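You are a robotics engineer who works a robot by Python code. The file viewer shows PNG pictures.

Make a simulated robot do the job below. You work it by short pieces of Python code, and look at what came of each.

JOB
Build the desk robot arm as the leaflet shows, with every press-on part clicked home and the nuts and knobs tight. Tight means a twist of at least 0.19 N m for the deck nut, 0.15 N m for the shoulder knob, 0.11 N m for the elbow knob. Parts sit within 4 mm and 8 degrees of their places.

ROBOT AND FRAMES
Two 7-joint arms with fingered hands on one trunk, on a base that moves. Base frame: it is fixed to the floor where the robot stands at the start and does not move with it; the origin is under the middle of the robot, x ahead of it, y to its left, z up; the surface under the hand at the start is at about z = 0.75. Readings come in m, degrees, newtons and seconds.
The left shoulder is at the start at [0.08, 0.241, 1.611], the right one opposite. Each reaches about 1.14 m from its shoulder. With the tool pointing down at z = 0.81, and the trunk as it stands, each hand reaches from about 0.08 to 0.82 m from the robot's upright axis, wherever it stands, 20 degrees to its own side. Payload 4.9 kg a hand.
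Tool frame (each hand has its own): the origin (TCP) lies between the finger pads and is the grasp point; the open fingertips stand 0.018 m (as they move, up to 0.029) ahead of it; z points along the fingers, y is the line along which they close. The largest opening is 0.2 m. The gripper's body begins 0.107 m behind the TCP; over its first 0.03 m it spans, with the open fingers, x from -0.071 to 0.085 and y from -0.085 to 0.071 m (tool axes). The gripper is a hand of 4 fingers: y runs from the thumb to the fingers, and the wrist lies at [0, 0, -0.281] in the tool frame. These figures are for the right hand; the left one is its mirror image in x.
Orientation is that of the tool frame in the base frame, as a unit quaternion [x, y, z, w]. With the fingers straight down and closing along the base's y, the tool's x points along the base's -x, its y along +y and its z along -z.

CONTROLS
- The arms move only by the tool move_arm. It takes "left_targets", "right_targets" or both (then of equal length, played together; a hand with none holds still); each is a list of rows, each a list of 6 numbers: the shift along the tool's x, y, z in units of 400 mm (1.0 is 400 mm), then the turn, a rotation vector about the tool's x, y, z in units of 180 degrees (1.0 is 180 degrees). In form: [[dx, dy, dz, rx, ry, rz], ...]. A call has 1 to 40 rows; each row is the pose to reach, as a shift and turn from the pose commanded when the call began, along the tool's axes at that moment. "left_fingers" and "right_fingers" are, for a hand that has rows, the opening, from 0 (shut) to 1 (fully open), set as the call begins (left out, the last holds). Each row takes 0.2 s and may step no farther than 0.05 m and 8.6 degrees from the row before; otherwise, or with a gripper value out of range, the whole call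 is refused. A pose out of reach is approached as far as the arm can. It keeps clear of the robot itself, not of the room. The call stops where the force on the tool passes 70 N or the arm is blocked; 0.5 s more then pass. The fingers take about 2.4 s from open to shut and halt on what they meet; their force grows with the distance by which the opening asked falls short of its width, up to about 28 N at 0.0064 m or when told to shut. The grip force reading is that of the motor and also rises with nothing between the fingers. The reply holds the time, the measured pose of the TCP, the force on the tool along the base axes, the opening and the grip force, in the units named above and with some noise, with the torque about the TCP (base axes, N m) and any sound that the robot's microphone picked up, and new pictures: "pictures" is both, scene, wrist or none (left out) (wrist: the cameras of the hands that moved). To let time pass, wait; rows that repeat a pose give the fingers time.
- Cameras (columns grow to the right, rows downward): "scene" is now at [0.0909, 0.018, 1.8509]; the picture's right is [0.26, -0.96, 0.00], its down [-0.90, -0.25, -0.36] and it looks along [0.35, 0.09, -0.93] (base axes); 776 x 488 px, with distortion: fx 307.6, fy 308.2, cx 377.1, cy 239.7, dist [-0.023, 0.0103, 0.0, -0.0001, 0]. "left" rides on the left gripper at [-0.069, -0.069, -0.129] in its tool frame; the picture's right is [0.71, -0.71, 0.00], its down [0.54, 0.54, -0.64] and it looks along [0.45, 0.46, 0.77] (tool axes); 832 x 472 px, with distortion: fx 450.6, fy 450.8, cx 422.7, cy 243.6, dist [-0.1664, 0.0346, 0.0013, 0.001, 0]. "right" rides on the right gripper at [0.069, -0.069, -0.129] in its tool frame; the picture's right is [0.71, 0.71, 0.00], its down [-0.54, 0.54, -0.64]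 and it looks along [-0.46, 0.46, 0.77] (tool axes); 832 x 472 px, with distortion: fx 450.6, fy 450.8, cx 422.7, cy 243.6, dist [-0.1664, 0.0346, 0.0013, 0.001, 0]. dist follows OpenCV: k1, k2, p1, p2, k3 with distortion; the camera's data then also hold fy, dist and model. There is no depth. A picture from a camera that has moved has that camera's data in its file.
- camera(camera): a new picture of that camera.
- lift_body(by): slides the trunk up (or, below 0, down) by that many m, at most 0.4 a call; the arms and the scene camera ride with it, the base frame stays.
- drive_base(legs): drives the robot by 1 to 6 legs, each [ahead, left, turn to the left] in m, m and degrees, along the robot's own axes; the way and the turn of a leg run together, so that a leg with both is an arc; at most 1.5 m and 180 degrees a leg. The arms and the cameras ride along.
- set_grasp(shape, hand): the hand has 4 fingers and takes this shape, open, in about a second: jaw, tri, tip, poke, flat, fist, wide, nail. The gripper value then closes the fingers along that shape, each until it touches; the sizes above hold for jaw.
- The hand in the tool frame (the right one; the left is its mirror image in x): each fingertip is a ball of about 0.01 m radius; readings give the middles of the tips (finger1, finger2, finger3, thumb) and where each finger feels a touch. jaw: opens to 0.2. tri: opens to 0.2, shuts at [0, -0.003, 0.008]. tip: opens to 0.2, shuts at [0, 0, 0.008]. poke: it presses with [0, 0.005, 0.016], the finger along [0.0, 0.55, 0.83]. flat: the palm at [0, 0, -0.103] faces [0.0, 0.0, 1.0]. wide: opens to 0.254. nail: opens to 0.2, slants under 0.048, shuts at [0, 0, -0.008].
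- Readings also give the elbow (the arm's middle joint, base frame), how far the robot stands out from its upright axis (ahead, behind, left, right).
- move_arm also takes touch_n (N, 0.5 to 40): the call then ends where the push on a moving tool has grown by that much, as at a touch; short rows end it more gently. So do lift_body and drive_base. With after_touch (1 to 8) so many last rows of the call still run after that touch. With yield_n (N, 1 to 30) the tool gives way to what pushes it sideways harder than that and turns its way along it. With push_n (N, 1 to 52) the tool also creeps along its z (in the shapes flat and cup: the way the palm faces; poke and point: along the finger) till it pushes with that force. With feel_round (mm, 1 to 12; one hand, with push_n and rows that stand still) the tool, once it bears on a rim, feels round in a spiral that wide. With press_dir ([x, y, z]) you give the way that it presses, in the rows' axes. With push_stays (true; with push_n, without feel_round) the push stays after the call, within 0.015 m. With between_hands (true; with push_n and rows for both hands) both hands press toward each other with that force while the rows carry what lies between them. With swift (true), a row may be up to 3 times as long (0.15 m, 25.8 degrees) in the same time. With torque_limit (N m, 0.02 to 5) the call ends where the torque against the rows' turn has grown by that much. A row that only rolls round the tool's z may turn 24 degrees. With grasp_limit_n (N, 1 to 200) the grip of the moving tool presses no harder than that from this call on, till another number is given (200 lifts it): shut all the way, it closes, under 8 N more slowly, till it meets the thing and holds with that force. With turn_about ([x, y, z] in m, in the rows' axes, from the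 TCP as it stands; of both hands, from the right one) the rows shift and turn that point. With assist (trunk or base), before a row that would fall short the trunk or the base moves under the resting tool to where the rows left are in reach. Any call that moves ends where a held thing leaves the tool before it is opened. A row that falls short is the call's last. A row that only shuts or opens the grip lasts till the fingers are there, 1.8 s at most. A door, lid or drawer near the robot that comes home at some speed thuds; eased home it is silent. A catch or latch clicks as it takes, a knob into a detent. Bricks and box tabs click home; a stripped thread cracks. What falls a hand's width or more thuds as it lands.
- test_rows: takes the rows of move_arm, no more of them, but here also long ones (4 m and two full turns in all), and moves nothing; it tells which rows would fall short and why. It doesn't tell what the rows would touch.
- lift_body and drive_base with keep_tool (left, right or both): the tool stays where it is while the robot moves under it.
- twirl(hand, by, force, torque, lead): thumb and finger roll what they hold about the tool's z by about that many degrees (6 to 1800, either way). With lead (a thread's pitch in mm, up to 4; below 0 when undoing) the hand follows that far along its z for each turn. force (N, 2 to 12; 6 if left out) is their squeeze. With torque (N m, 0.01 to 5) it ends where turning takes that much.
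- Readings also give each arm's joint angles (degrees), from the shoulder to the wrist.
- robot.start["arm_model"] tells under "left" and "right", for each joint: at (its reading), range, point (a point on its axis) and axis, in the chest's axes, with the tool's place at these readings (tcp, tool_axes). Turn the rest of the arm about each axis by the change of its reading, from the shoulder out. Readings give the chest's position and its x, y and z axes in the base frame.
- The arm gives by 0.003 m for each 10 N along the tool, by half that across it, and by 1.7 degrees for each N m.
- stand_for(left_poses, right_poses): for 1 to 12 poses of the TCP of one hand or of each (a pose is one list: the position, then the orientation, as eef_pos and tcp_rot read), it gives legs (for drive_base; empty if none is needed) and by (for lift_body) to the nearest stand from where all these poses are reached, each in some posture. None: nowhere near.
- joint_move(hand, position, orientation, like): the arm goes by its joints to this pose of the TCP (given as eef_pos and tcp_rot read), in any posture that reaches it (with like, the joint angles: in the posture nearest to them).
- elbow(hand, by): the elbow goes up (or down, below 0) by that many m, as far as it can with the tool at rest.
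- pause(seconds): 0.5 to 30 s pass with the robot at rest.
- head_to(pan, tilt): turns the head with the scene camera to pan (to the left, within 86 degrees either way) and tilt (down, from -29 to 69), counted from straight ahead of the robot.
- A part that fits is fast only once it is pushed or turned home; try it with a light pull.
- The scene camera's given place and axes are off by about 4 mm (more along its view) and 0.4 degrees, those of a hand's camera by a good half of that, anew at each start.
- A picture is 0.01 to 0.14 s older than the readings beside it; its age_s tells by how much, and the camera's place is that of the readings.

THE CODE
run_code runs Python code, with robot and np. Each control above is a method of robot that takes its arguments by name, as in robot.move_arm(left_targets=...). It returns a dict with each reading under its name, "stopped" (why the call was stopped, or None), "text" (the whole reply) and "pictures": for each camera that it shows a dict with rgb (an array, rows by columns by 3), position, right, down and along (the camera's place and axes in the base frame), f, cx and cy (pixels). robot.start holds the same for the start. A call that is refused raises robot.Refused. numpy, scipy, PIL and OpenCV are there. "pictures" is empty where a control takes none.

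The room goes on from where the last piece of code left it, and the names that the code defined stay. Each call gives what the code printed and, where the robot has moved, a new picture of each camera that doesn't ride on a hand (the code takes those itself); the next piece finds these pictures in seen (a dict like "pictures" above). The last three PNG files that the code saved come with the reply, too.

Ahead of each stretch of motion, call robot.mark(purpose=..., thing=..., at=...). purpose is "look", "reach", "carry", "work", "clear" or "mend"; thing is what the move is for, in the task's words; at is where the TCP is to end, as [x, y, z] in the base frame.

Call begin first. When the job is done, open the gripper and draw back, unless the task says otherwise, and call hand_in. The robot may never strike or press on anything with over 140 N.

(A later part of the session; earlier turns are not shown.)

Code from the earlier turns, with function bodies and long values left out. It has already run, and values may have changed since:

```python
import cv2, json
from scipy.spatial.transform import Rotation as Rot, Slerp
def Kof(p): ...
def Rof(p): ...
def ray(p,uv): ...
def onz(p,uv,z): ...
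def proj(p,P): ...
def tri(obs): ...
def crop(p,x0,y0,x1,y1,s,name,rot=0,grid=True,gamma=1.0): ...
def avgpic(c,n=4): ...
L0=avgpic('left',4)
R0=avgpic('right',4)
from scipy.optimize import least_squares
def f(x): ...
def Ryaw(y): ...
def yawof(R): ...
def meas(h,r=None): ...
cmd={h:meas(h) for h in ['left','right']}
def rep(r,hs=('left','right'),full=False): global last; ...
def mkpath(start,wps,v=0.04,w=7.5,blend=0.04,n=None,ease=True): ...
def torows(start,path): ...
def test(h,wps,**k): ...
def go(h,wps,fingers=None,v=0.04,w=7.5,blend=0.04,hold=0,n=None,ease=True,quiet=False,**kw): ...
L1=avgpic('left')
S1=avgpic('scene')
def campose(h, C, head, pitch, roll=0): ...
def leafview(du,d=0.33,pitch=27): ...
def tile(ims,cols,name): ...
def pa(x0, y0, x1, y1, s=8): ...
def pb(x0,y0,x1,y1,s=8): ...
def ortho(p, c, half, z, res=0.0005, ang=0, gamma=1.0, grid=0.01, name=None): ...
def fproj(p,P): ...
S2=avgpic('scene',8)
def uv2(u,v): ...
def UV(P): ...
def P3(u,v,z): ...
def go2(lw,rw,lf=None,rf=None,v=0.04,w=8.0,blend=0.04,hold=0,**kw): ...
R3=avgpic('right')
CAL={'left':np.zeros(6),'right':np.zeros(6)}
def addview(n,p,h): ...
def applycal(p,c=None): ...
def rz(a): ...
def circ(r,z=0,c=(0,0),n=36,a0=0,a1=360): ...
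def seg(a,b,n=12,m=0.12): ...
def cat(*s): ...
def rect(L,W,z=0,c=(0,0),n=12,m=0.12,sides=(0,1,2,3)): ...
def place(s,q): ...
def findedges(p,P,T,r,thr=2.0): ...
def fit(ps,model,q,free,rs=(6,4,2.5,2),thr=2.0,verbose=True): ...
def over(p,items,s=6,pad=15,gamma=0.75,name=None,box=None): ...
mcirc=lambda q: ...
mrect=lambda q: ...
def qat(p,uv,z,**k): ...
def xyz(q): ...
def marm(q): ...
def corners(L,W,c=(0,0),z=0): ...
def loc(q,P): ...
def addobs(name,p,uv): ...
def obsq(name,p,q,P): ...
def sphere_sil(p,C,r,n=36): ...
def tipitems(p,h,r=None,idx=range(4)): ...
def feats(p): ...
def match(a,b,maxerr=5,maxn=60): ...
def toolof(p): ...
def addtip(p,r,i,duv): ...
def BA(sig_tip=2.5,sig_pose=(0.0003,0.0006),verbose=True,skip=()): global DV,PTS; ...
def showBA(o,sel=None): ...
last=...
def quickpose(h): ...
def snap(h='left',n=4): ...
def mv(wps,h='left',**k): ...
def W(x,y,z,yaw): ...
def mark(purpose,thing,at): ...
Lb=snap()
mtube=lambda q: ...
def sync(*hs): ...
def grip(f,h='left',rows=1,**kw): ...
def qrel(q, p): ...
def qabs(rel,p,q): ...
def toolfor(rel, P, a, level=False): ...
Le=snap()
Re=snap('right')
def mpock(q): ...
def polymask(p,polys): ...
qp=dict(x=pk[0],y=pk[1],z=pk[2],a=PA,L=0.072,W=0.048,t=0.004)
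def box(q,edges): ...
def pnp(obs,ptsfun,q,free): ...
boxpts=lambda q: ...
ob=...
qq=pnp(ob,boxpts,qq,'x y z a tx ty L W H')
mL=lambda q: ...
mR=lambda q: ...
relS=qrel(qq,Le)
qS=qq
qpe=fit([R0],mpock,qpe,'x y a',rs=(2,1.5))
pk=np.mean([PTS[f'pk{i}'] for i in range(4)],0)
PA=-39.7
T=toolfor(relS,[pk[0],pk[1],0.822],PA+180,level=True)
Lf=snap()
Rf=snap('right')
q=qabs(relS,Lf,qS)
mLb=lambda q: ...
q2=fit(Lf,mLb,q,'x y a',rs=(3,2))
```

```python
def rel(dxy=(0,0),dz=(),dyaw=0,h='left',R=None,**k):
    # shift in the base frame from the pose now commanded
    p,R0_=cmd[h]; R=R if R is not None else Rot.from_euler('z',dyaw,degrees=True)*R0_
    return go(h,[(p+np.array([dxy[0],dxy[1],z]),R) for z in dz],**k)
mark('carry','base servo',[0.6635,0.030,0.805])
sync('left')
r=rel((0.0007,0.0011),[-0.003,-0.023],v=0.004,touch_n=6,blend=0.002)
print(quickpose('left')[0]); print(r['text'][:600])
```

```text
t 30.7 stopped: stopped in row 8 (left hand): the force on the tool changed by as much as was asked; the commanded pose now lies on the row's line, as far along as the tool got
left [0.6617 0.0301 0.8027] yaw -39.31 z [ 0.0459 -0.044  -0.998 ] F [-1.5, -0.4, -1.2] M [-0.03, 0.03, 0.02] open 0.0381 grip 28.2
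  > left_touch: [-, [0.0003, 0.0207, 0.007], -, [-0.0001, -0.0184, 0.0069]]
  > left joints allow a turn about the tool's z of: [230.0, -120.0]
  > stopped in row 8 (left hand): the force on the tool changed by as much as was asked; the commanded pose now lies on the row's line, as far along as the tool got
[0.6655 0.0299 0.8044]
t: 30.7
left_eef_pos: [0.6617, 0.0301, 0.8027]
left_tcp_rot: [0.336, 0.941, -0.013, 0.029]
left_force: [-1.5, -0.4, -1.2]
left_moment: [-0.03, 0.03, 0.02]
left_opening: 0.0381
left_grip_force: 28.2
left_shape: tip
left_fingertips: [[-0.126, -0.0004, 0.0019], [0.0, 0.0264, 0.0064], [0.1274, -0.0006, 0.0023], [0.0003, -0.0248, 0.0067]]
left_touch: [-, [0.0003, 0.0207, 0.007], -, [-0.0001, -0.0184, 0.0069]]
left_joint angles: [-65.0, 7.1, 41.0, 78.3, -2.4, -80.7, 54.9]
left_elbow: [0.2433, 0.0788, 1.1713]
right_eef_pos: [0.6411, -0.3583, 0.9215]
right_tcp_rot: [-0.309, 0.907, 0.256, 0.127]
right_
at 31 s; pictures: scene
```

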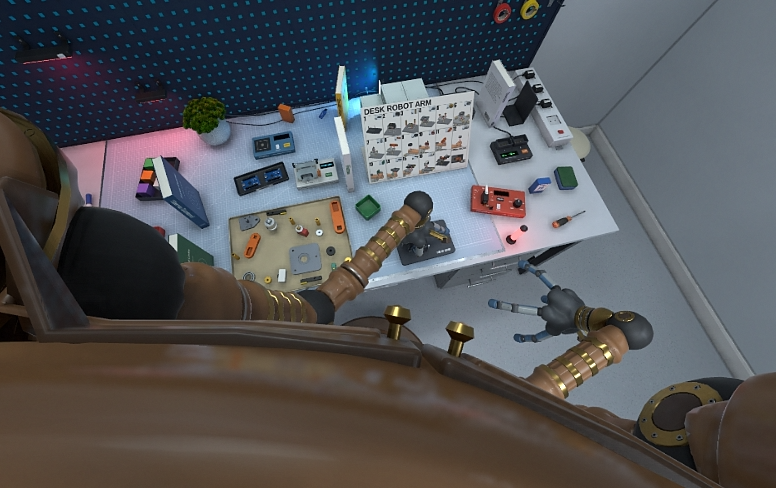

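```python
def press(n,rows=5,h='left',down=True,**kw):
    p0,R=quickpose(h)
    if down: kw['press_dir']=[float(x) for x in R.inv().apply([0,0,-1])]
    r=robot.move_arm(**{h+'_targets':[[0]*6]*rows},push_n=n,**kw); rep(r,[h]); cmd[h]=quickpose(h)
    print('moved mm',(cmd[h][0]-p0)*1000); return r
mark('work','base servo',[0.6635,0.030,0.803])
r=press(18,rows=6)
Lg=snap();Rg=snap('right')
q=qabs(relS,Lg,qS);q2=fit(Lg,mLb,q,'x y a',rs=(3,2))
tile([over(Lg,[(mL,q2),(mpock,qpe)],s=3),over(Rg,[(mR,q2)],s=8)],2,'a.png')
```

```text
t 32.0 stopped: None
left [0.662  0.0287 0.8025] yaw -39.52 z [ 0.0458 -0.044  -0.998 ] F [-6.6, 0.3, 16.0] M [-0.1, 0.07, -0.04] open 0.039 grip 27.7
  > left_mean force: [-5.88, 0.21, 14.61]
  > left_touch: [-, [-0.0005, 0.021, 0.006], -, [0.0005, -0.0189, 0.0075]]
  > right_mean force: [0.36, 0.06, -0.15]
  > left joints allow a turn about the tool's z of: [230.0, -120.0]
moved mm [-0.4226  0.013  -0.6059]
L20 [0.6651 0.0299 0.8038] yaw -39.52 z [ 0.0471 -0.0428]
R21 [ 0.64   -0.3596  0.9214] yaw 42.70 z [0.0719 0.5416]
{'x': 0.67859, 'y': 0.02006, 'z': np.float64(0.80297), 'a': 140.38, 'L': 0.06288, 'W': 0.03873, 'H': 0.04217, 'tx': np.float64(-0.15), 'ty': np.float64(-0.03)} n 22 / 48 med 0.12 in 1.00
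at 32 s; pictures: scene, a.png
```

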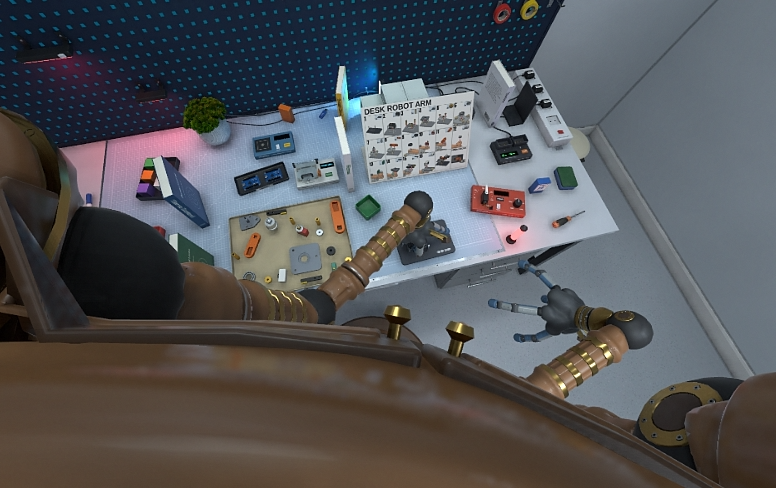

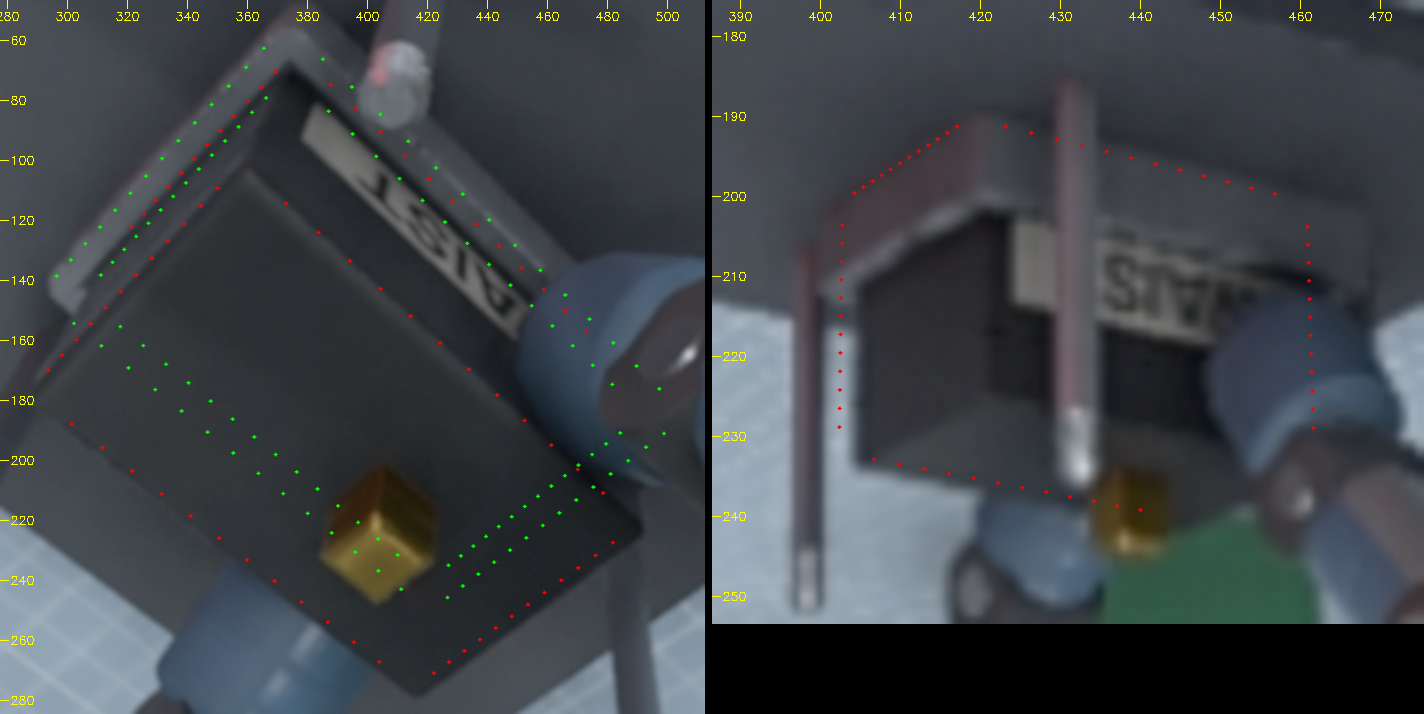

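```python
def mplate(q): return rect(q['L'],q['W'],n=30,m=0.08)
c=pk[:2]+(rz(PA)@[0.034,0,0])[:2]
qb=dict(x=c[0],y=c[1],z=0.763,a=PA,L=0.21,W=0.14)
tile([over(R0,[(mplate,qb)],s=3),over(R3,[(mplate,qb)],s=4)],2,'a.png')
# stud feet
print(tri([(R0,(243,31)),(R3,(432,186)),]))
print(tri([(R0,(268,121)),(Le,(329.5,78.5))]))
print(tri([(R0,(353,65)),(Le,(464.5,122.5))]))
crop(Rg,390,180,480,255,12,'b.png',gamma=0.55)
```

```text
(array([ 0.6749, -0.0272,  0.7608]), [array([-0.3242,  0.4923]), array([ 0.3525, -0.1733])])
(array([0.724 , 0.0317, 0.7629]), [array([-0.0556, -0.3305]), array([-0.2902,  0.3612])])
(array([0.6363, 0.0547, 0.7613]), [array([-0.055 , -0.2806]), array([-0.2204,  0.2638])])
at 32 s; pictures: a.png, b.png
```

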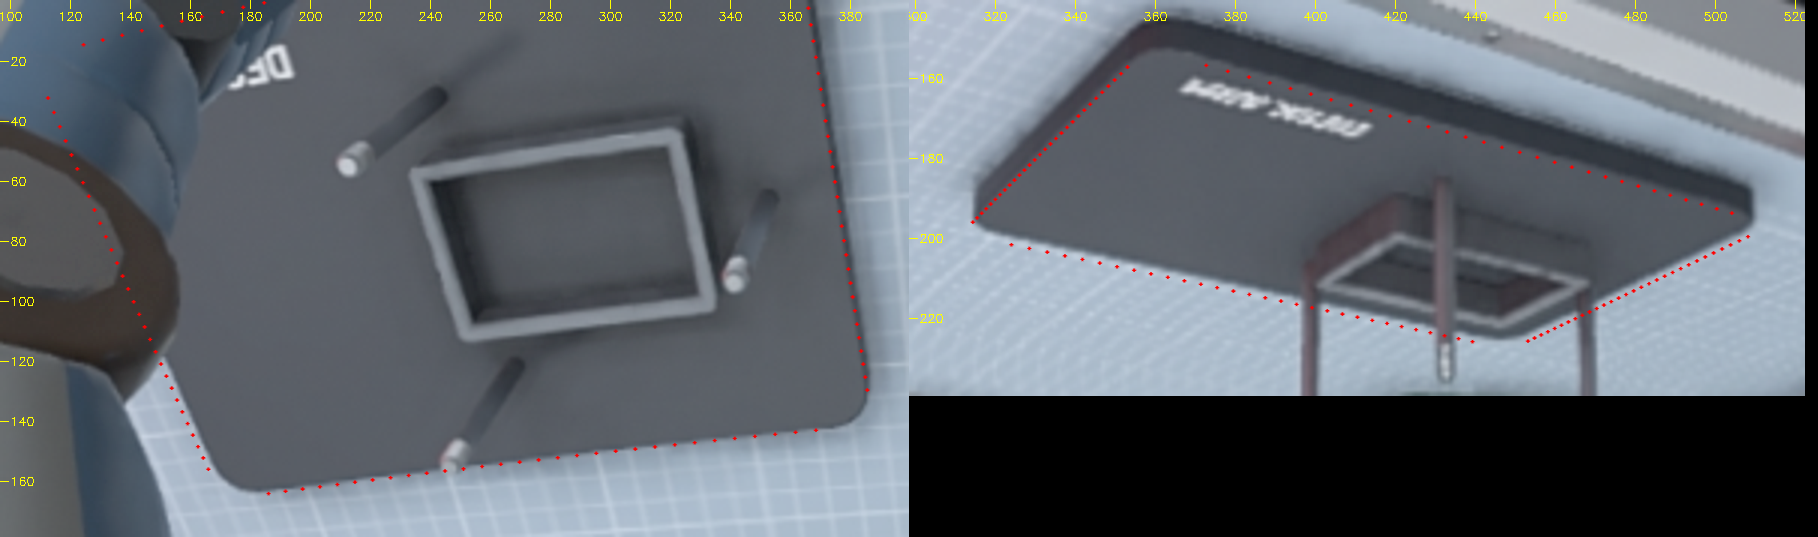

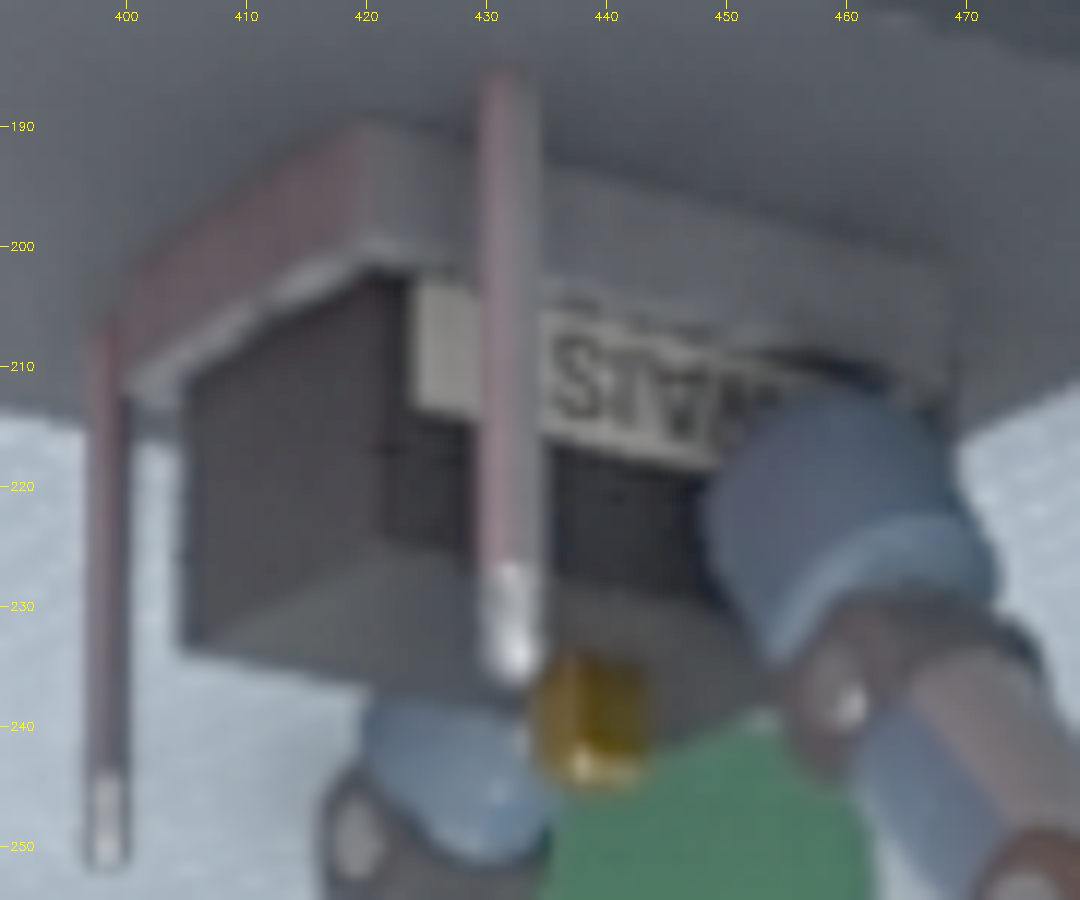

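```python
r=press(32,rows=6)
```

```text
t 33.4 stopped: None
left [0.6637 0.0299 0.8013] yaw -39.53 z [ 0.0507 -0.0479 -0.9976] F [-5.5, 0.7, 28.2] M [-0.06, 0.14, -0.09] open 0.0406 grip 27.9
  > left_mean force: [-8.04, 1.67, 26.76]
  > left_touch: [-, [0.0013, 0.0211, 0.0063], -, [0.0002, -0.0186, 0.0059]]
  > right_mean force: [-0.13, 0.03, -0.06]
  > left joints allow a turn about the tool's z of: [230.0, -120.0]
moved mm [-1.1264 -1.2493 -2.3511]
at 33 s; pictures: scene
```

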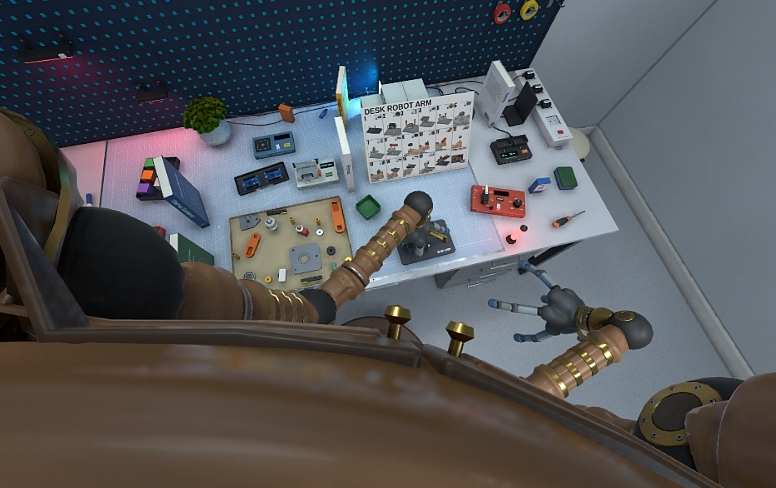

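```python
S5=avgpic('scene',10)
crop(S5,222,190,362,300,10,'a.png')
```

```text
at 33 s; pictures: a.png
```

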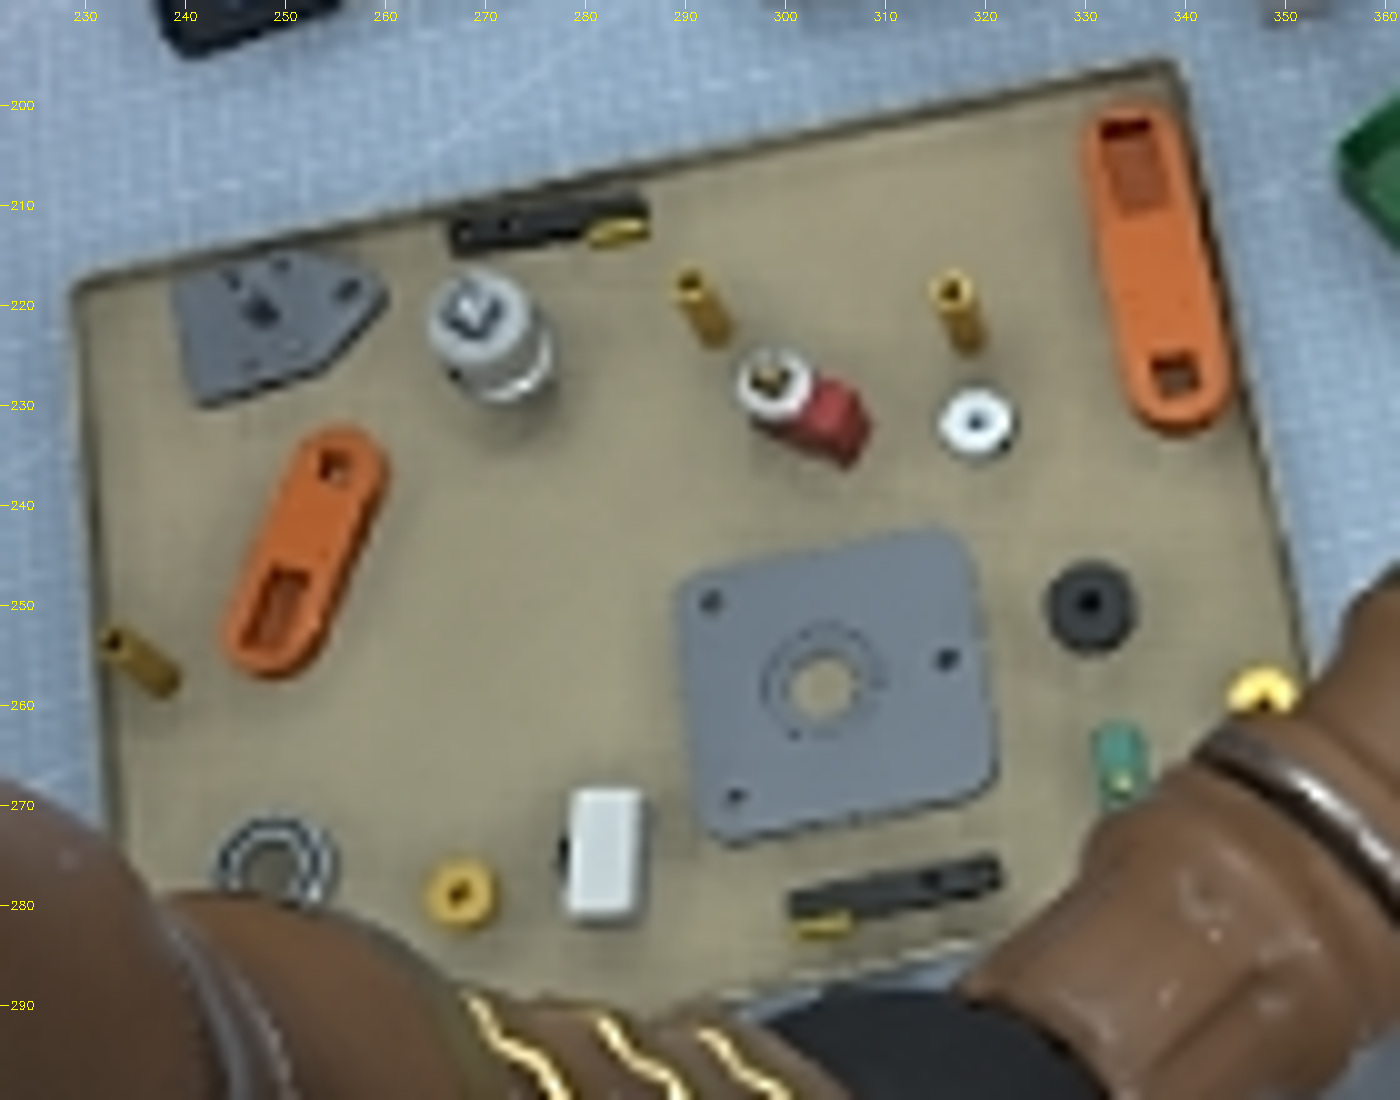

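```python
def t3(*o):
    X,e=tri(list(o)); return X
spC=t3((L0,(623.5,207.5)),(L1,(545,215.5))); print('spC',spC)
fsq=t3((L0,(565.7,133)),(L1,(512,124))); print('fore sq',fsq)
psq=t3((L0,(492.5,124)),(L1,(444,92))); print('palm sq',psq)
tur=tri([(L0,(557,92)),(L1,(523.5,73)),(R3,(572.5,307.5))]); print('turret tip',tur)
brg=t3((L0,(693,162)),(L1,(620.5,191.5))); print('bearing',brg)
kn=[(PTS['spA0'],(316.7,218.5)),(PTS['silver0'],(319,231.7)),(PTS['black0'],(330.4,249.7)),(PTS['uarm0'],(339,227)),(spC,(232.9,253.7)),(fsq,(255,236.3)),(psq,(256.2,218.5))]
S5['hand']='scene';S5['pos0']=np.array(S5['position']);S5['R0']=Rof(S5)
def res(x):
    applycal(S5,x); return np.r_[np.concatenate([fproj(S5,P)[0]-uv for P,uv in kn])/0.25,x[:3]/0.004,x[3:]/0.007]
s=least_squares(res,np.zeros(6),x_scale=1e-3); CAL['scene']=s.x; applycal(S5); print(s.x,np.round(s.fun*0.25,2))
def scene(n=6):
    p=avgpic('scene',n); p['hand']='scene';p['pos0']=np.array(p['position']);p['R0']=Rof(p); return applycal(p)
for p in [S2,S1]: p['hand']='scene';p['pos0']=np.array(p['position']);p['R0']=Rof(p); applycal(p)
for n,uv,z in [('spB',(290.5,218),.7978),('redtip',(298.3,227),.822),('deckC',(303.8,258.2),.764),('deckS',(316.2,255.3),.764),('deckh1',(292.6,249.7),.764),('deckh2',(295,269.3),.764),('cam',(282,274.6),.783),('nut2',(267.5,278.8),.766),('nut1',(347.8,260),.766),('green',(333.5,267.5),.795),('fing1',(311,278.5),.766),('fing2',(276.5,212),.766),('brg',(248.8,276.2),.768)]:
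    P=onz(S5,uv,z);print(n,P,UV(P))
print('nut3',onz(L1,(663.5,211),.766),'nut2',onz(L1,(672.5,150),.766))
print('red',tri([(Lb,(140,58)),(R3,(558.5,292.5))]))
print('green shaft',tri([(S5,(333.7,267.6)),(R3,(605.7,253.5))]))
print('cam corner',tri([(S5,(285.6,280.8)),(R3,(662,262))]))
print('tray', [onz(S5,uv,0.762) for uv in [(228.5,218),(338.5,195.5)]],onz(S2,(356,275),0.762))
for nm,p,uv in [('blue bottom',L1,[(239,221),(378,226)]),('green bottom',L1,[(483,245),(591,270)])]: print(nm,[UV(x) for x in onz(p,uv,0.753)])
```

```text
spC [0.2566 0.5288 0.8042]
fore sq [0.3541 0.5281 0.7763]
palm sq [0.407  0.5761 0.766 ]
turret tip (array([0.4204, 0.5061, 0.8286]), [array([ 0.4543, -0.3304]), array([-1.0709, -0.8334]), array([0.3809, 0.1496])])
bearing [0.2386 0.4453 0.7863]
[ 0.0003 -0.0022  0.0112  0.0003  0.0125  0.0161] [-0.37  0.38  0.04  0.21  0.14  0.11 -0.05 -0.15  0.49 -0.45 -0.07 -0.95 -0.22  0.86  0.02 -0.14  0.7   0.01  0.44  0.57]
spB [0.4796 0.453  0.7978] [0.0356 0.6588]
redtip [0.4626 0.3939 0.822 ] [0.064  0.6042]
deckC [0.3894 0.3248 0.764 ] [0.0585 0.5037]
deckS [0.4239 0.2941 0.764 ] [0.1047 0.5052]
deckh1 [0.3916 0.3801 0.764 ] [0.022  0.5453]
deckh2 [0.3386 0.3245 0.764 ] [0.0219 0.4684]
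cam [0.296  0.3428 0.783 ] [-0.0216  0.4524]
nut2 [0.2556 0.3826 0.766 ] [-0.0783  0.4534]
nut1 [0.4746 0.1866 0.766 ] [0.2155 0.4623]
green [0.4178 0.2046 0.795 ] [0.1619 0.4361]
fing1 [0.3445 0.2546 0.766 ] [0.0743 0.4218]
fing2 [0.4756 0.5313 0.766 ] [-0.0212  0.7128]
brg [0.2247 0.4436 0.768 ] [-0.1427  0.4764]
nut3 [0.1724 0.3965 0.766 ] nut2 [0.2523 0.3776 0.766 ]
red (array([0.4666, 0.4047, 0.8121]), [array([1.7865, 0.9078]), array([0.2464, 0.054 ])])
green shaft (array([0.4193, 0.2059, 0.7876]), [array([ 0.0143, -0.0527]), array([ 0.1143, -0.0417])])
cam corner (array([0.2846, 0.3186, 0.7785]), [array([-0.1103,  0.5195]), array([-0.9702,  0.3173])])
tray [array([0.3515, 0.6711, 0.762 ]), array([0.6717, 0.3773, 0.762 ])] [0.4486 0.1319 0.762 ]
blue bottom [array([-0.3315,  0.8764]), array([-0.2863,  0.7134])]
green bottom [array([-0.2742,  0.5833]), array([-0.2686,  0.4291])]
at 33 s; pictures: none, as the robot has not moved
```

```python
spC=onz(L1,(545,215.5),0.7978);fsq=onz(L1,(512,124),0.769);psq=onz(L1,(444,92),0.762);brg=onz(L1,(620.5,191.5),0.768)
print(spC,onz(L0,(623.5,207.5),0.7978),fsq,onz(L0,(565.7,133),0.769),brg,onz(L0,(693,162),0.768))
kn=[(PTS['spA0'],(316.7,218.5)),(PTS['silver0'],(319,231.7)),(PTS['black0'],(330.4,249.7)),(PTS['uarm0'],(339,227)),(spC,(232.9,253.7)),(fsq,(255,236.3)),(psq,(256.2,218.5)),(brg,(248.8,276.2))]
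s=least_squares(res,np.zeros(6),x_scale=1e-3); CAL['scene']=s.x; print(s.x,np.round(s.fun*0.25,2))
for p in [S5,S2,S1]: applycal(p)
M={}
for n,uv,z in [('spB',(290.5,218),.7978),('red',(298.5,227.8),.805),('redend',(306,231),.795),('deck',(303.8,258.2),.764),('deckS',(316.2,255.3),.764),('cam',(282,274.6),.78),('nut2',(267.5,278.8),.766),('nut1',(347.8,260),.766),('green',(333.5,266.5),.782),('fing1',(311,278.5),.766),('fing2',(276.5,212),.766),('turret',(269,220.5),.818),('palm',(247.5,221),.77)]:
    M[n]=onz(S5,uv,z)
M.update(spA=PTS['spA0'],spC=spC,brg=brg,nut3=onz(L1,(663.5,211),.766),silver=PTS['silver0'],black=PTS['black0'])
for n,P in M.items(): print(n,P,UV(P))
gt=[tri([(L1,a),(S1,b)])[0] for a,b in [((498,424),(170,234))]]; print('green book top',gt)
for z in [0.93,0.95,0.97]: print(z,UV(onz(L1,(498,424),z)),UV(onz(L0,(630,420),z)),UV(onz(L1,(509,413),z)))
OB={}
def line(a,b,r,top,st=0.006):
    a=np.array(a)[:2];b=np.array(b)[:2];n=int(np.linalg.norm(b-a)/st)+2
    return np.array([[*(a+(b-a)*t),r,top] for t in np.linspace(0,1,n)])
def cyl(P,r,top): return np.array([[P[0],P[1],r,top]])
OB['whitebook']=line(uv2(0.280,0.748),uv2(0.275,0.90),0.014,1.005)
OB['greenbook']=line(uv2(-0.279,0.44),uv2(-0.285,0.575),0.012,0.97)
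OB['bluebook']=line(uv2(-0.30,0.72),uv2(-0.344,0.868),0.014,1.0)
OB['jig']=np.vstack([line(uv2(0.085,v),uv2(0.232,v),0.01,t) for v,t in [(0.795,0.785),(0.81,0.79),(0.83,0.81),(0.85,0.81)]])
OB['boards']=line(uv2(-0.17,0.80),uv2(0.03,0.84),0.04,0.775)
OB['bin']=cyl(uv2(0.313,0.663),0.047,0.792)
OB['leaflet']=np.vstack([line(uv2(0.35,0.77+k*0.03),uv2(0.78,0.77+k*0.03),0.015,0.79+k*0.058) for k in range(5)])
OB['reddev']=line(uv2(0.78,0.58),uv2(0.92,0.58),0.05,0.83)
for n,r,top in [('spA',.0065,.798),('spB',.0065,.798),('spC',.0065,.798),('cam',.027,.782),('nut1',.013,.767),('nut2',.013,.767),('nut3',.013,.767),('green',.018,.789),('brg',.02,.769),('silver',.0125,.768),('black',.0165,.768),('palm',.012,.782),('turret',.022,.829)]: OB[n]=cyl(M[n],r,top)
OB['red']=np.vstack([cyl(M['red'],.013,.822),cyl(M['redend'],.013,.797)])
OB['uarm']=line(PTS['uarm0'],PTS['uarm1'],0.0195,0.77)
OB['fore']=line(fsq,onz(L1,(549,162),0.769),0.018,0.769)
for n in 'BFS': OB['stud'+n]=cyl(PTS['stud'+n],0.0065,0.822)
def handspheres(opening=0.03,h='left',shape='tip'):
    S=[]
    def ch(pts,r):
        for a,b in zip(pts[:-1],pts[1:]):
            for t in np.linspace(0,1,6): S.append([*(np.array(a)*(1-t)+np.array(b)*t),r])
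    o=opening/2+0.01
    pin=[(o,0.008),(o+0.012,-0.015),(max(o+0.025,0.062),-0.05),(0.05,-0.115)]
    for sgn in (1,-1):
        ch([(0,sgn*a,z) for a,z in pin],0.0115)
        if shape=='tip':
            ch([(sgn*0.145,0,-0.012),(sgn*0.05,0,-0.115)],0.012); ch([(sgn*0.126,0,0.002),(sgn*0.10,0,-0.05)],0.0115)
        else: ch([(sgn*a,0,z) for a,z in pin],0.0115)
    for a in range(0,360,45): S.append([0.04*np.cos(np.radians(a)),0.04*np.sin(np.radians(a)),-0.135,0.03])
    ch([(0,0,-0.17),(0,0,-0.3)],0.05)
    S.append([-0.072 if h=='left' else 0.072,-0.072,-0.14,0.03])
    return np.array(S)
def clear(pose,skip=(),opening=0.03,shape='tip',h='left',top=3):
    S=handspheres(opening,h,shape); C=pose[0]+pose[1].apply(S[:,:3]); out=[]
    for n,o in OB.items():
        if n in skip: continue
        dh=np.linalg.norm(C[:,None,:2]-o[None,:,:2],axis=2)-o[None,:,2]; dv=C[:,None,2]-o[None,:,3]
        d=np.where((dh<0)&(dv<0),np.maximum(dh,dv),np.hypot(np.maximum(dh,0),np.maximum(dv,0)))-S[:,None,3]
        out.append((round(float(d.min()*1000)),n))
    return sorted(out)[:top]
def clearpath(wps,skip=(),opening=0.03,shape='tip',h='left',**k):
    best={}
    for P in mkpath(cmd[h],wps,v=0.01,w=3,blend=k.get('blend',0.04)):
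        for d,n in clear(P,skip,opening,shape,h,5): best[n]=min(best.get(n,999),d)
    return sorted([(d,n) for n,d in best.items()])[:4]
for n in ['spA','spB','spC']:
    print(n,[(y,clear(W(M[n][0],M[n][1],0.797,y),skip=[n],top=1)[0]) for y in range(-190,60,15)])
```

```text
[0.2516 0.5289 0.7978] [0.2506 0.5294 0.7978] [0.3506 0.5283 0.769 ] [0.3495 0.5287 0.769 ] [0.2238 0.4416 0.768 ] [0.2217 0.4431 0.768 ]
[-0.0002 -0.0027  0.0091  0.0012  0.0134  0.0054] [-0.18  0.19  0.07  0.02 -0.03  0.02  0.01 -0.12  0.16  0.08  0.03 -0.4   0.04  0.67 -0.11 -0.46 -0.01 -0.17  0.57  0.04  0.48  0.19]
spB [0.4776 0.4524 0.7978] [0.0346 0.657 ]
red [0.4627 0.3986 0.805 ] [0.0608 0.6076]
redend [0.4707 0.3722 0.795 ] [0.0848 0.5941]
deck [0.3887 0.3232 0.764 ] [0.0591 0.502 ]
deckS [0.4236 0.2928 0.764 ] [0.1053 0.5041]
cam [0.2951 0.3415 0.78  ] [-0.0213  0.4508]
nut2 [0.2542 0.3795 0.766 ] [-0.0772  0.4502]
nut1 [0.4755 0.1859 0.766 ] [0.2166 0.4623]
green [0.4233 0.2092 0.782 ] [0.1627 0.4433]
fing1 [0.3444 0.2525 0.766 ] [0.0757 0.4203]
fing2 [0.4729 0.5305 0.766 ] [-0.0226  0.7103]
turret [0.4203 0.5    0.818 ] [-0.0398  0.652 ]
palm [0.3794 0.5939 0.77  ] [-0.1341  0.6918]
spA [0.5316 0.3711 0.7969] [0.1297 0.6352]
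spC [0.2516 0.5289 0.7978] [-0.182   0.5567]
brg [0.2238 0.4416 0.768 ] [-0.142   0.4742]
nut3 [0.1724 0.3965 0.766 ] [-0.1482  0.4062]
silver [0.5028 0.3421 0.7669] [0.1288 0.5943]
black [0.4702 0.2624 0.7671] [0.1601 0.5141]
green book top [array([0.1907, 0.6252, 0.9798])]
0.93 [-0.3787  0.5375] [-0.3918  0.5333] [-0.3523  0.5368]
0.95 [-0.344   0.5564] [-0.3521  0.552 ] [-0.3198  0.5557]
0.97 [-0.3094  0.5753] [-0.3123  0.5707] [-0.2874  0.5747]
spA [(-190, (13, 'silver')), (-175, (17, 'silver')), (-160, (19, 'jig')), (-145, (13, 'jig')), (-130, (9, 'red')), (-115, (3, 'red')), (-100, (5, 'red')), (-85, (6, 'red')), (-70, (9, 'red')), (-55, (-4, 'turret')), (-40, (2, 'turret')), (-25, (5, 'bin')), (-10, (13, 'silver')), (5, (17, 'silver')), (20, (19, 'jig')), (35, (13, 'jig')), (50, (9, 'red'))]
spB [(-190, (-10, 'red')), (-175, (-3, 'red')), (-160, (7, 'jig')), (-145, (-4, 'turret')), (-130, (-7, 'turret')), (-115, (-5, 'turret')), (-100, (6, 'turret')), (-85, (17, 'silver')), (-70, (16, 'silver')), (-55, (7, 'spA')), (-40, (0, 'red')), (-25, (-8, 'red')), (-10, (-10, 'red')), (5, (-3, 'red')), (20, (7, 'jig')), (35, (-4, 'turret')), (50, (-7, 'turret'))]
spC [(-190, (-38, 'greenbook')), (-175, (-41, 'greenbook')), (-160, (-37, 'greenbook')), (-145, (-27, 'greenbook')), (-130, (-11, 'greenbook')), (-115, (9, 'fore')), (-100, (10, 'fore')), (-85, (12, 'fore')), (-70, (6, 'greenbook')), (-55, (-21, 'greenbook')), (-40, (-21, 'greenbook')), (-25, (-23, 'greenbook')), (-10, (-21, 'greenbook')), (5, (-21, 'greenbook')), (20, (6, 'palm')), (35, (7, 'palm')), (50, (9, 'fore'))]
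at 33 s; pictures: none, as the robot has not moved
```

```python
sync('left'); t,R=cmd['left']
A_=M['spA']
wps=[(t+[0,0,0.004],R),(np.array([t[0],t[1],0.875]),Ryaw(-42)),W(0.55,0.25,0.885,-135),W(A_[0],A_[1],0.875,-165),W(A_[0],A_[1],0.845,-165)]
print(clearpath(wps,opening=0.05,skip=['studS','studB','studF']))
mark('clear','base servo',[t[0],t[1],0.875])
go('left',wps[:1],fingers=0.25,v=0.004,hold=1)
mark('reach','spacer',[A_[0],A_[1],0.798])
mv(wps[1:],w=8.3,blend=0.03)
La=snap()
qA=fit(La,mtube,dict(x=A_[0],y=A_[1],z=0.7975,r=0.0065,ri=0.0039),'x y r ri',rs=(6,3,2))
Rg=snap('right')
tile([over(La,[(mtube,qA)],s=2,box=(100,0,600,350)),crop(Rg,385,175,485,262,8,None,rot=180)],2,'a.png')
```

```text
[(35, 'whitebook'), (37, 'spA'), (38, 'red'), (59, 'spB')]
t 35.4 stopped: None
left [0.6623 0.0299 0.7918] yaw -39.42 z [ 0.0439 -0.0433 -0.9981] F [0.3, -0.1, -0.9] M [0.0, 0.03, 0.0] open 0.0494 grip 0.1
  > left joints allow a turn about the tool's z of: [230.0, -120.0]
t 40.0 stopped: None
left [0.531  0.3735 0.8464] yaw -164.83 z [-0.002  -0.0003 -1.    ] F [-0.9, 0.8, 1.2] M [-0.08, -0.03, -0.01] open 0.0494 grip 0.1
  > left joints allow a turn about the tool's z of: [110.0, -280.0]
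L22 [0.532  0.3741 0.8476] yaw -164.81 z [-0.0018  0.0012]
{'x': 0.5321, 'y': 0.37016, 'z': 0.7975, 'r': 0.00651, 'ri': 0.00379} n 60 / 60 med 0.04 in 1.00
R23 [ 0.6398 -0.3578  0.9212] yaw 42.70 z [0.0714 0.5406]
at 40 s; pictures: scene, a.png
```

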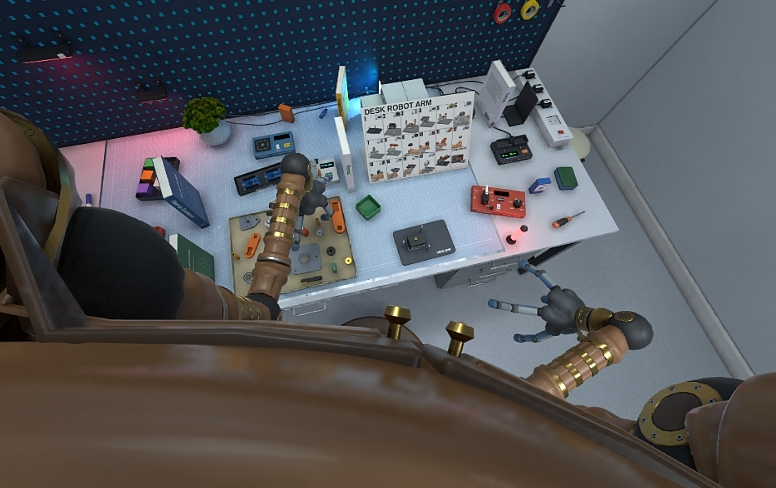

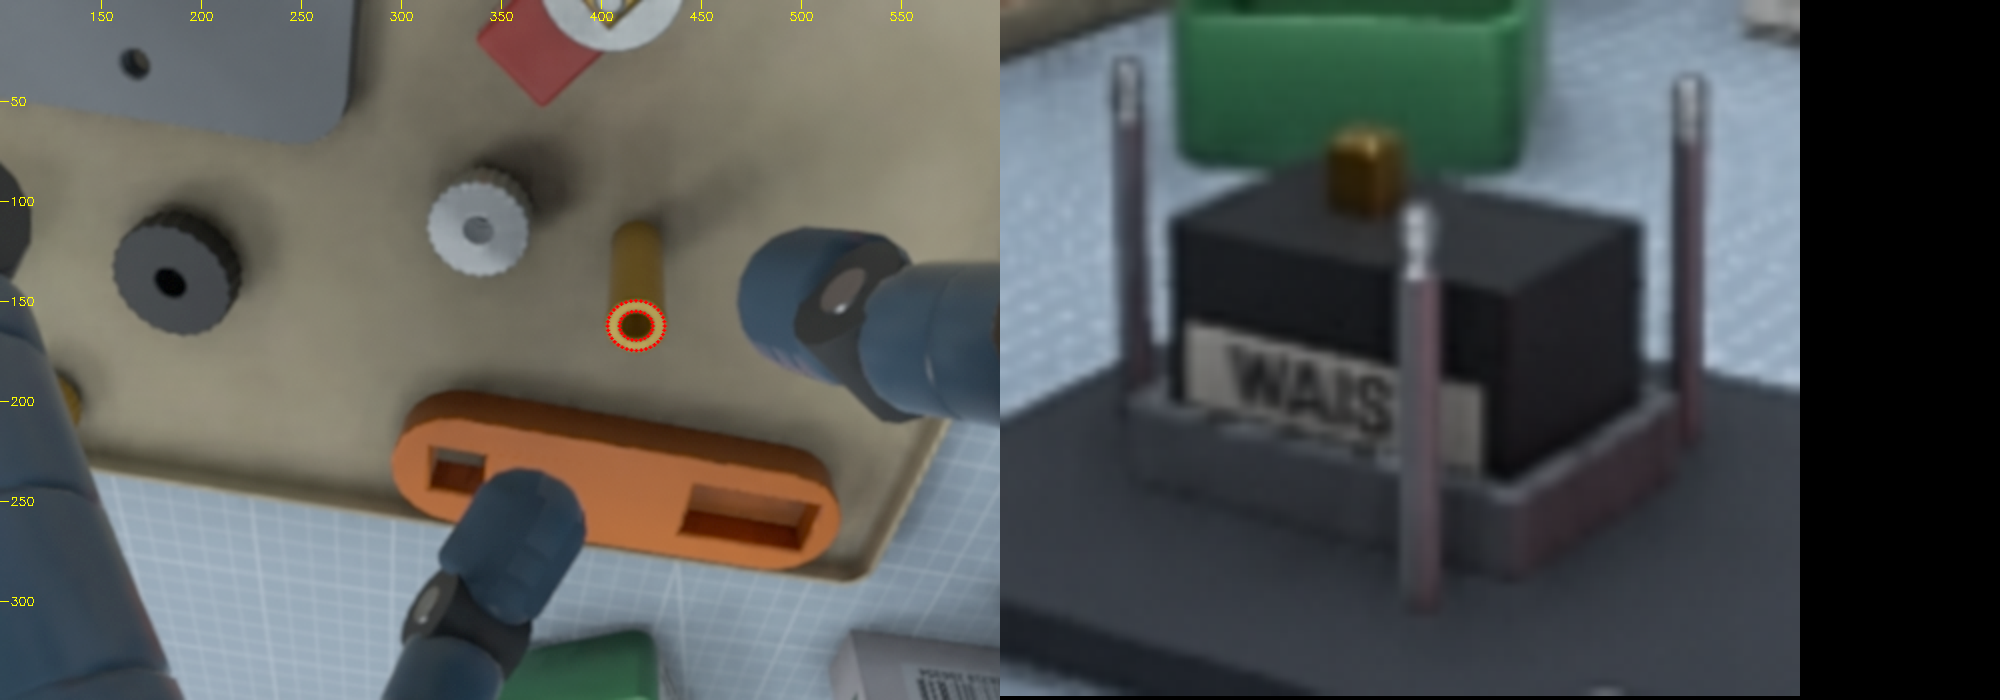

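```python
def intool(q,p): t,R=toolof(p); return R.inv().apply(xyz(q)-t)
mv([W(qA['x'],qA['y'],0.815,-165),W(qA['x'],qA['y'],0.7985,-165)],fingers=0.14,v=0.016,blend=0.01)
Lb=snap(); q=fit(Lb,mtube,qA,'x y',rs=(6,3,2)); d=intool(q,Lb); print(d)
over(Lb,[(mtube,q)],s=4,box=(330,110,520,290),name='a.png')
```

```text
t 42.3 stopped: None
left [0.5312 0.3686 0.7983] yaw -164.83 z [-0.0022  0.0017 -1.    ] F [-0.3, -0.3, 0.1] M [-0.02, 0.04, 0.0] open 0.0277 grip 0.0
  > left joints allow a turn about the tool's z of: [110.0, -280.0]
L24 [0.5326 0.3688 0.7981] yaw -164.85 z [-0.0018  0.0001]
{'x': 0.53118, 'y': 0.37028, 'z': 0.7975, 'r': 0.00651, 'ri': 0.00379} n 60 / 60 med 0.09 in 1.00
[-0.001  -0.0018  0.0006]
at 42 s; pictures: scene, a.png
```

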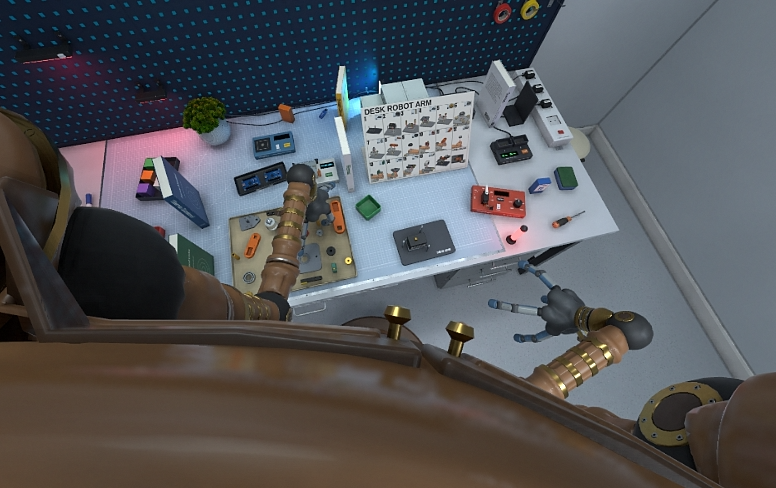

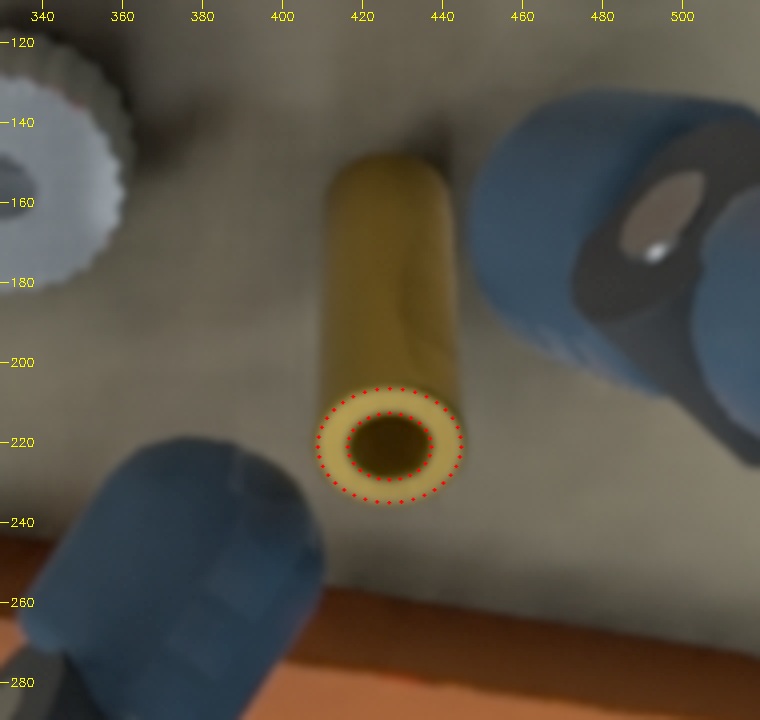

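```python
PC=np.array([0.0,0.0008,0.0])  # pinch centre in the camera-derived tool frame
def nudge(d,h='left',fingers=None,**kw):
    d=np.array(d,float); a={h+'_targets':[[float(x) for x in np.r_[d/0.4,0,0,0]]]}
    if fingers is not None:a[h+'_fingers']=float(fingers)
    r=robot.move_arm(**a,**kw); rep(r,[h]); cmd[h]=(cmd[h][0]+cmd[h][1].apply(d),cmd[h][1]); return r
nudge([d[0]-PC[0],d[1]-PC[1],0],fingers=0.105)
Lb=snap(); q=fit(Lb,mtube,qA,'x y',rs=(6,3,2)); d=intool(q,Lb); print(d)
if np.abs(d-PC)[:2].max()<0.0015:
    grip(0,grasp_limit_n=7); print(last['left_fingertips'])
    Lc=snap(); q=fit(Lc,mtube,q,'x y',rs=(6,3,2)); print(intool(q,Lc))
    over(Lc,[(mtube,q)],s=4,box=(330,110,520,290),name='a.png')
```

```text
t 43.0 stopped: None
left [0.5304 0.3706 0.7975] yaw -164.83 z [-0.002  -0.0003 -1.    ] F [0.5, -0.1, -0.3] M [0.0, -0.01, 0.01] open 0.0256 grip 7.6
  > left joints allow a turn about the tool's z of: [110.0, -280.0]
L25 [0.5302 0.3707 0.7985] yaw -164.78 z [-0.0006  0.0006]
{'x': 0.53131, 'y': 0.36925, 'z': 0.7975, 'r': 0.00651, 'ri': 0.00379} n 26 / 60 med 0.94 in 0.46
[0.0007 0.0017 0.001 ]
t 43.8 stopped: None
left [0.5305 0.3705 0.7976] yaw -164.83 z [-0.0022  0.0017 -1.    ] F [0.6, 0.5, 0.1] M [-0.01, 0.03, -0.02] open 0.0219 grip 8.7
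  > left_mean force: [-0.22, -0.03, 0.17]
  > left_touch: [-, [0.0004, 0.0059, 0.004], -, [0.0001, -0.0082, 0.0044]]
  > right_mean force: [-0.19, 0.05, 0.18]
  > left joints allow a turn about the tool's z of: [110.0, -280.0]
[[-0.1285, -0.0001, -0.0004], [-0.0002, 0.0133, 0.0037], [0.1312, -0.0004, -0.0009], [0.0004, -0.0157, 0.0063]]
L26 [0.5303 0.3706 0.7987] yaw -164.77 z [-0.0005  0.0007]
{'x': 0.5296, 'y': 0.36979, 'z': 0.7975, 'r': 0.00651, 'ri': 0.00379} n 33 / 60 med 0.78 in 0.52
[-0.0009  0.0006  0.0012]
at 44 s; pictures: scene, a.png
```

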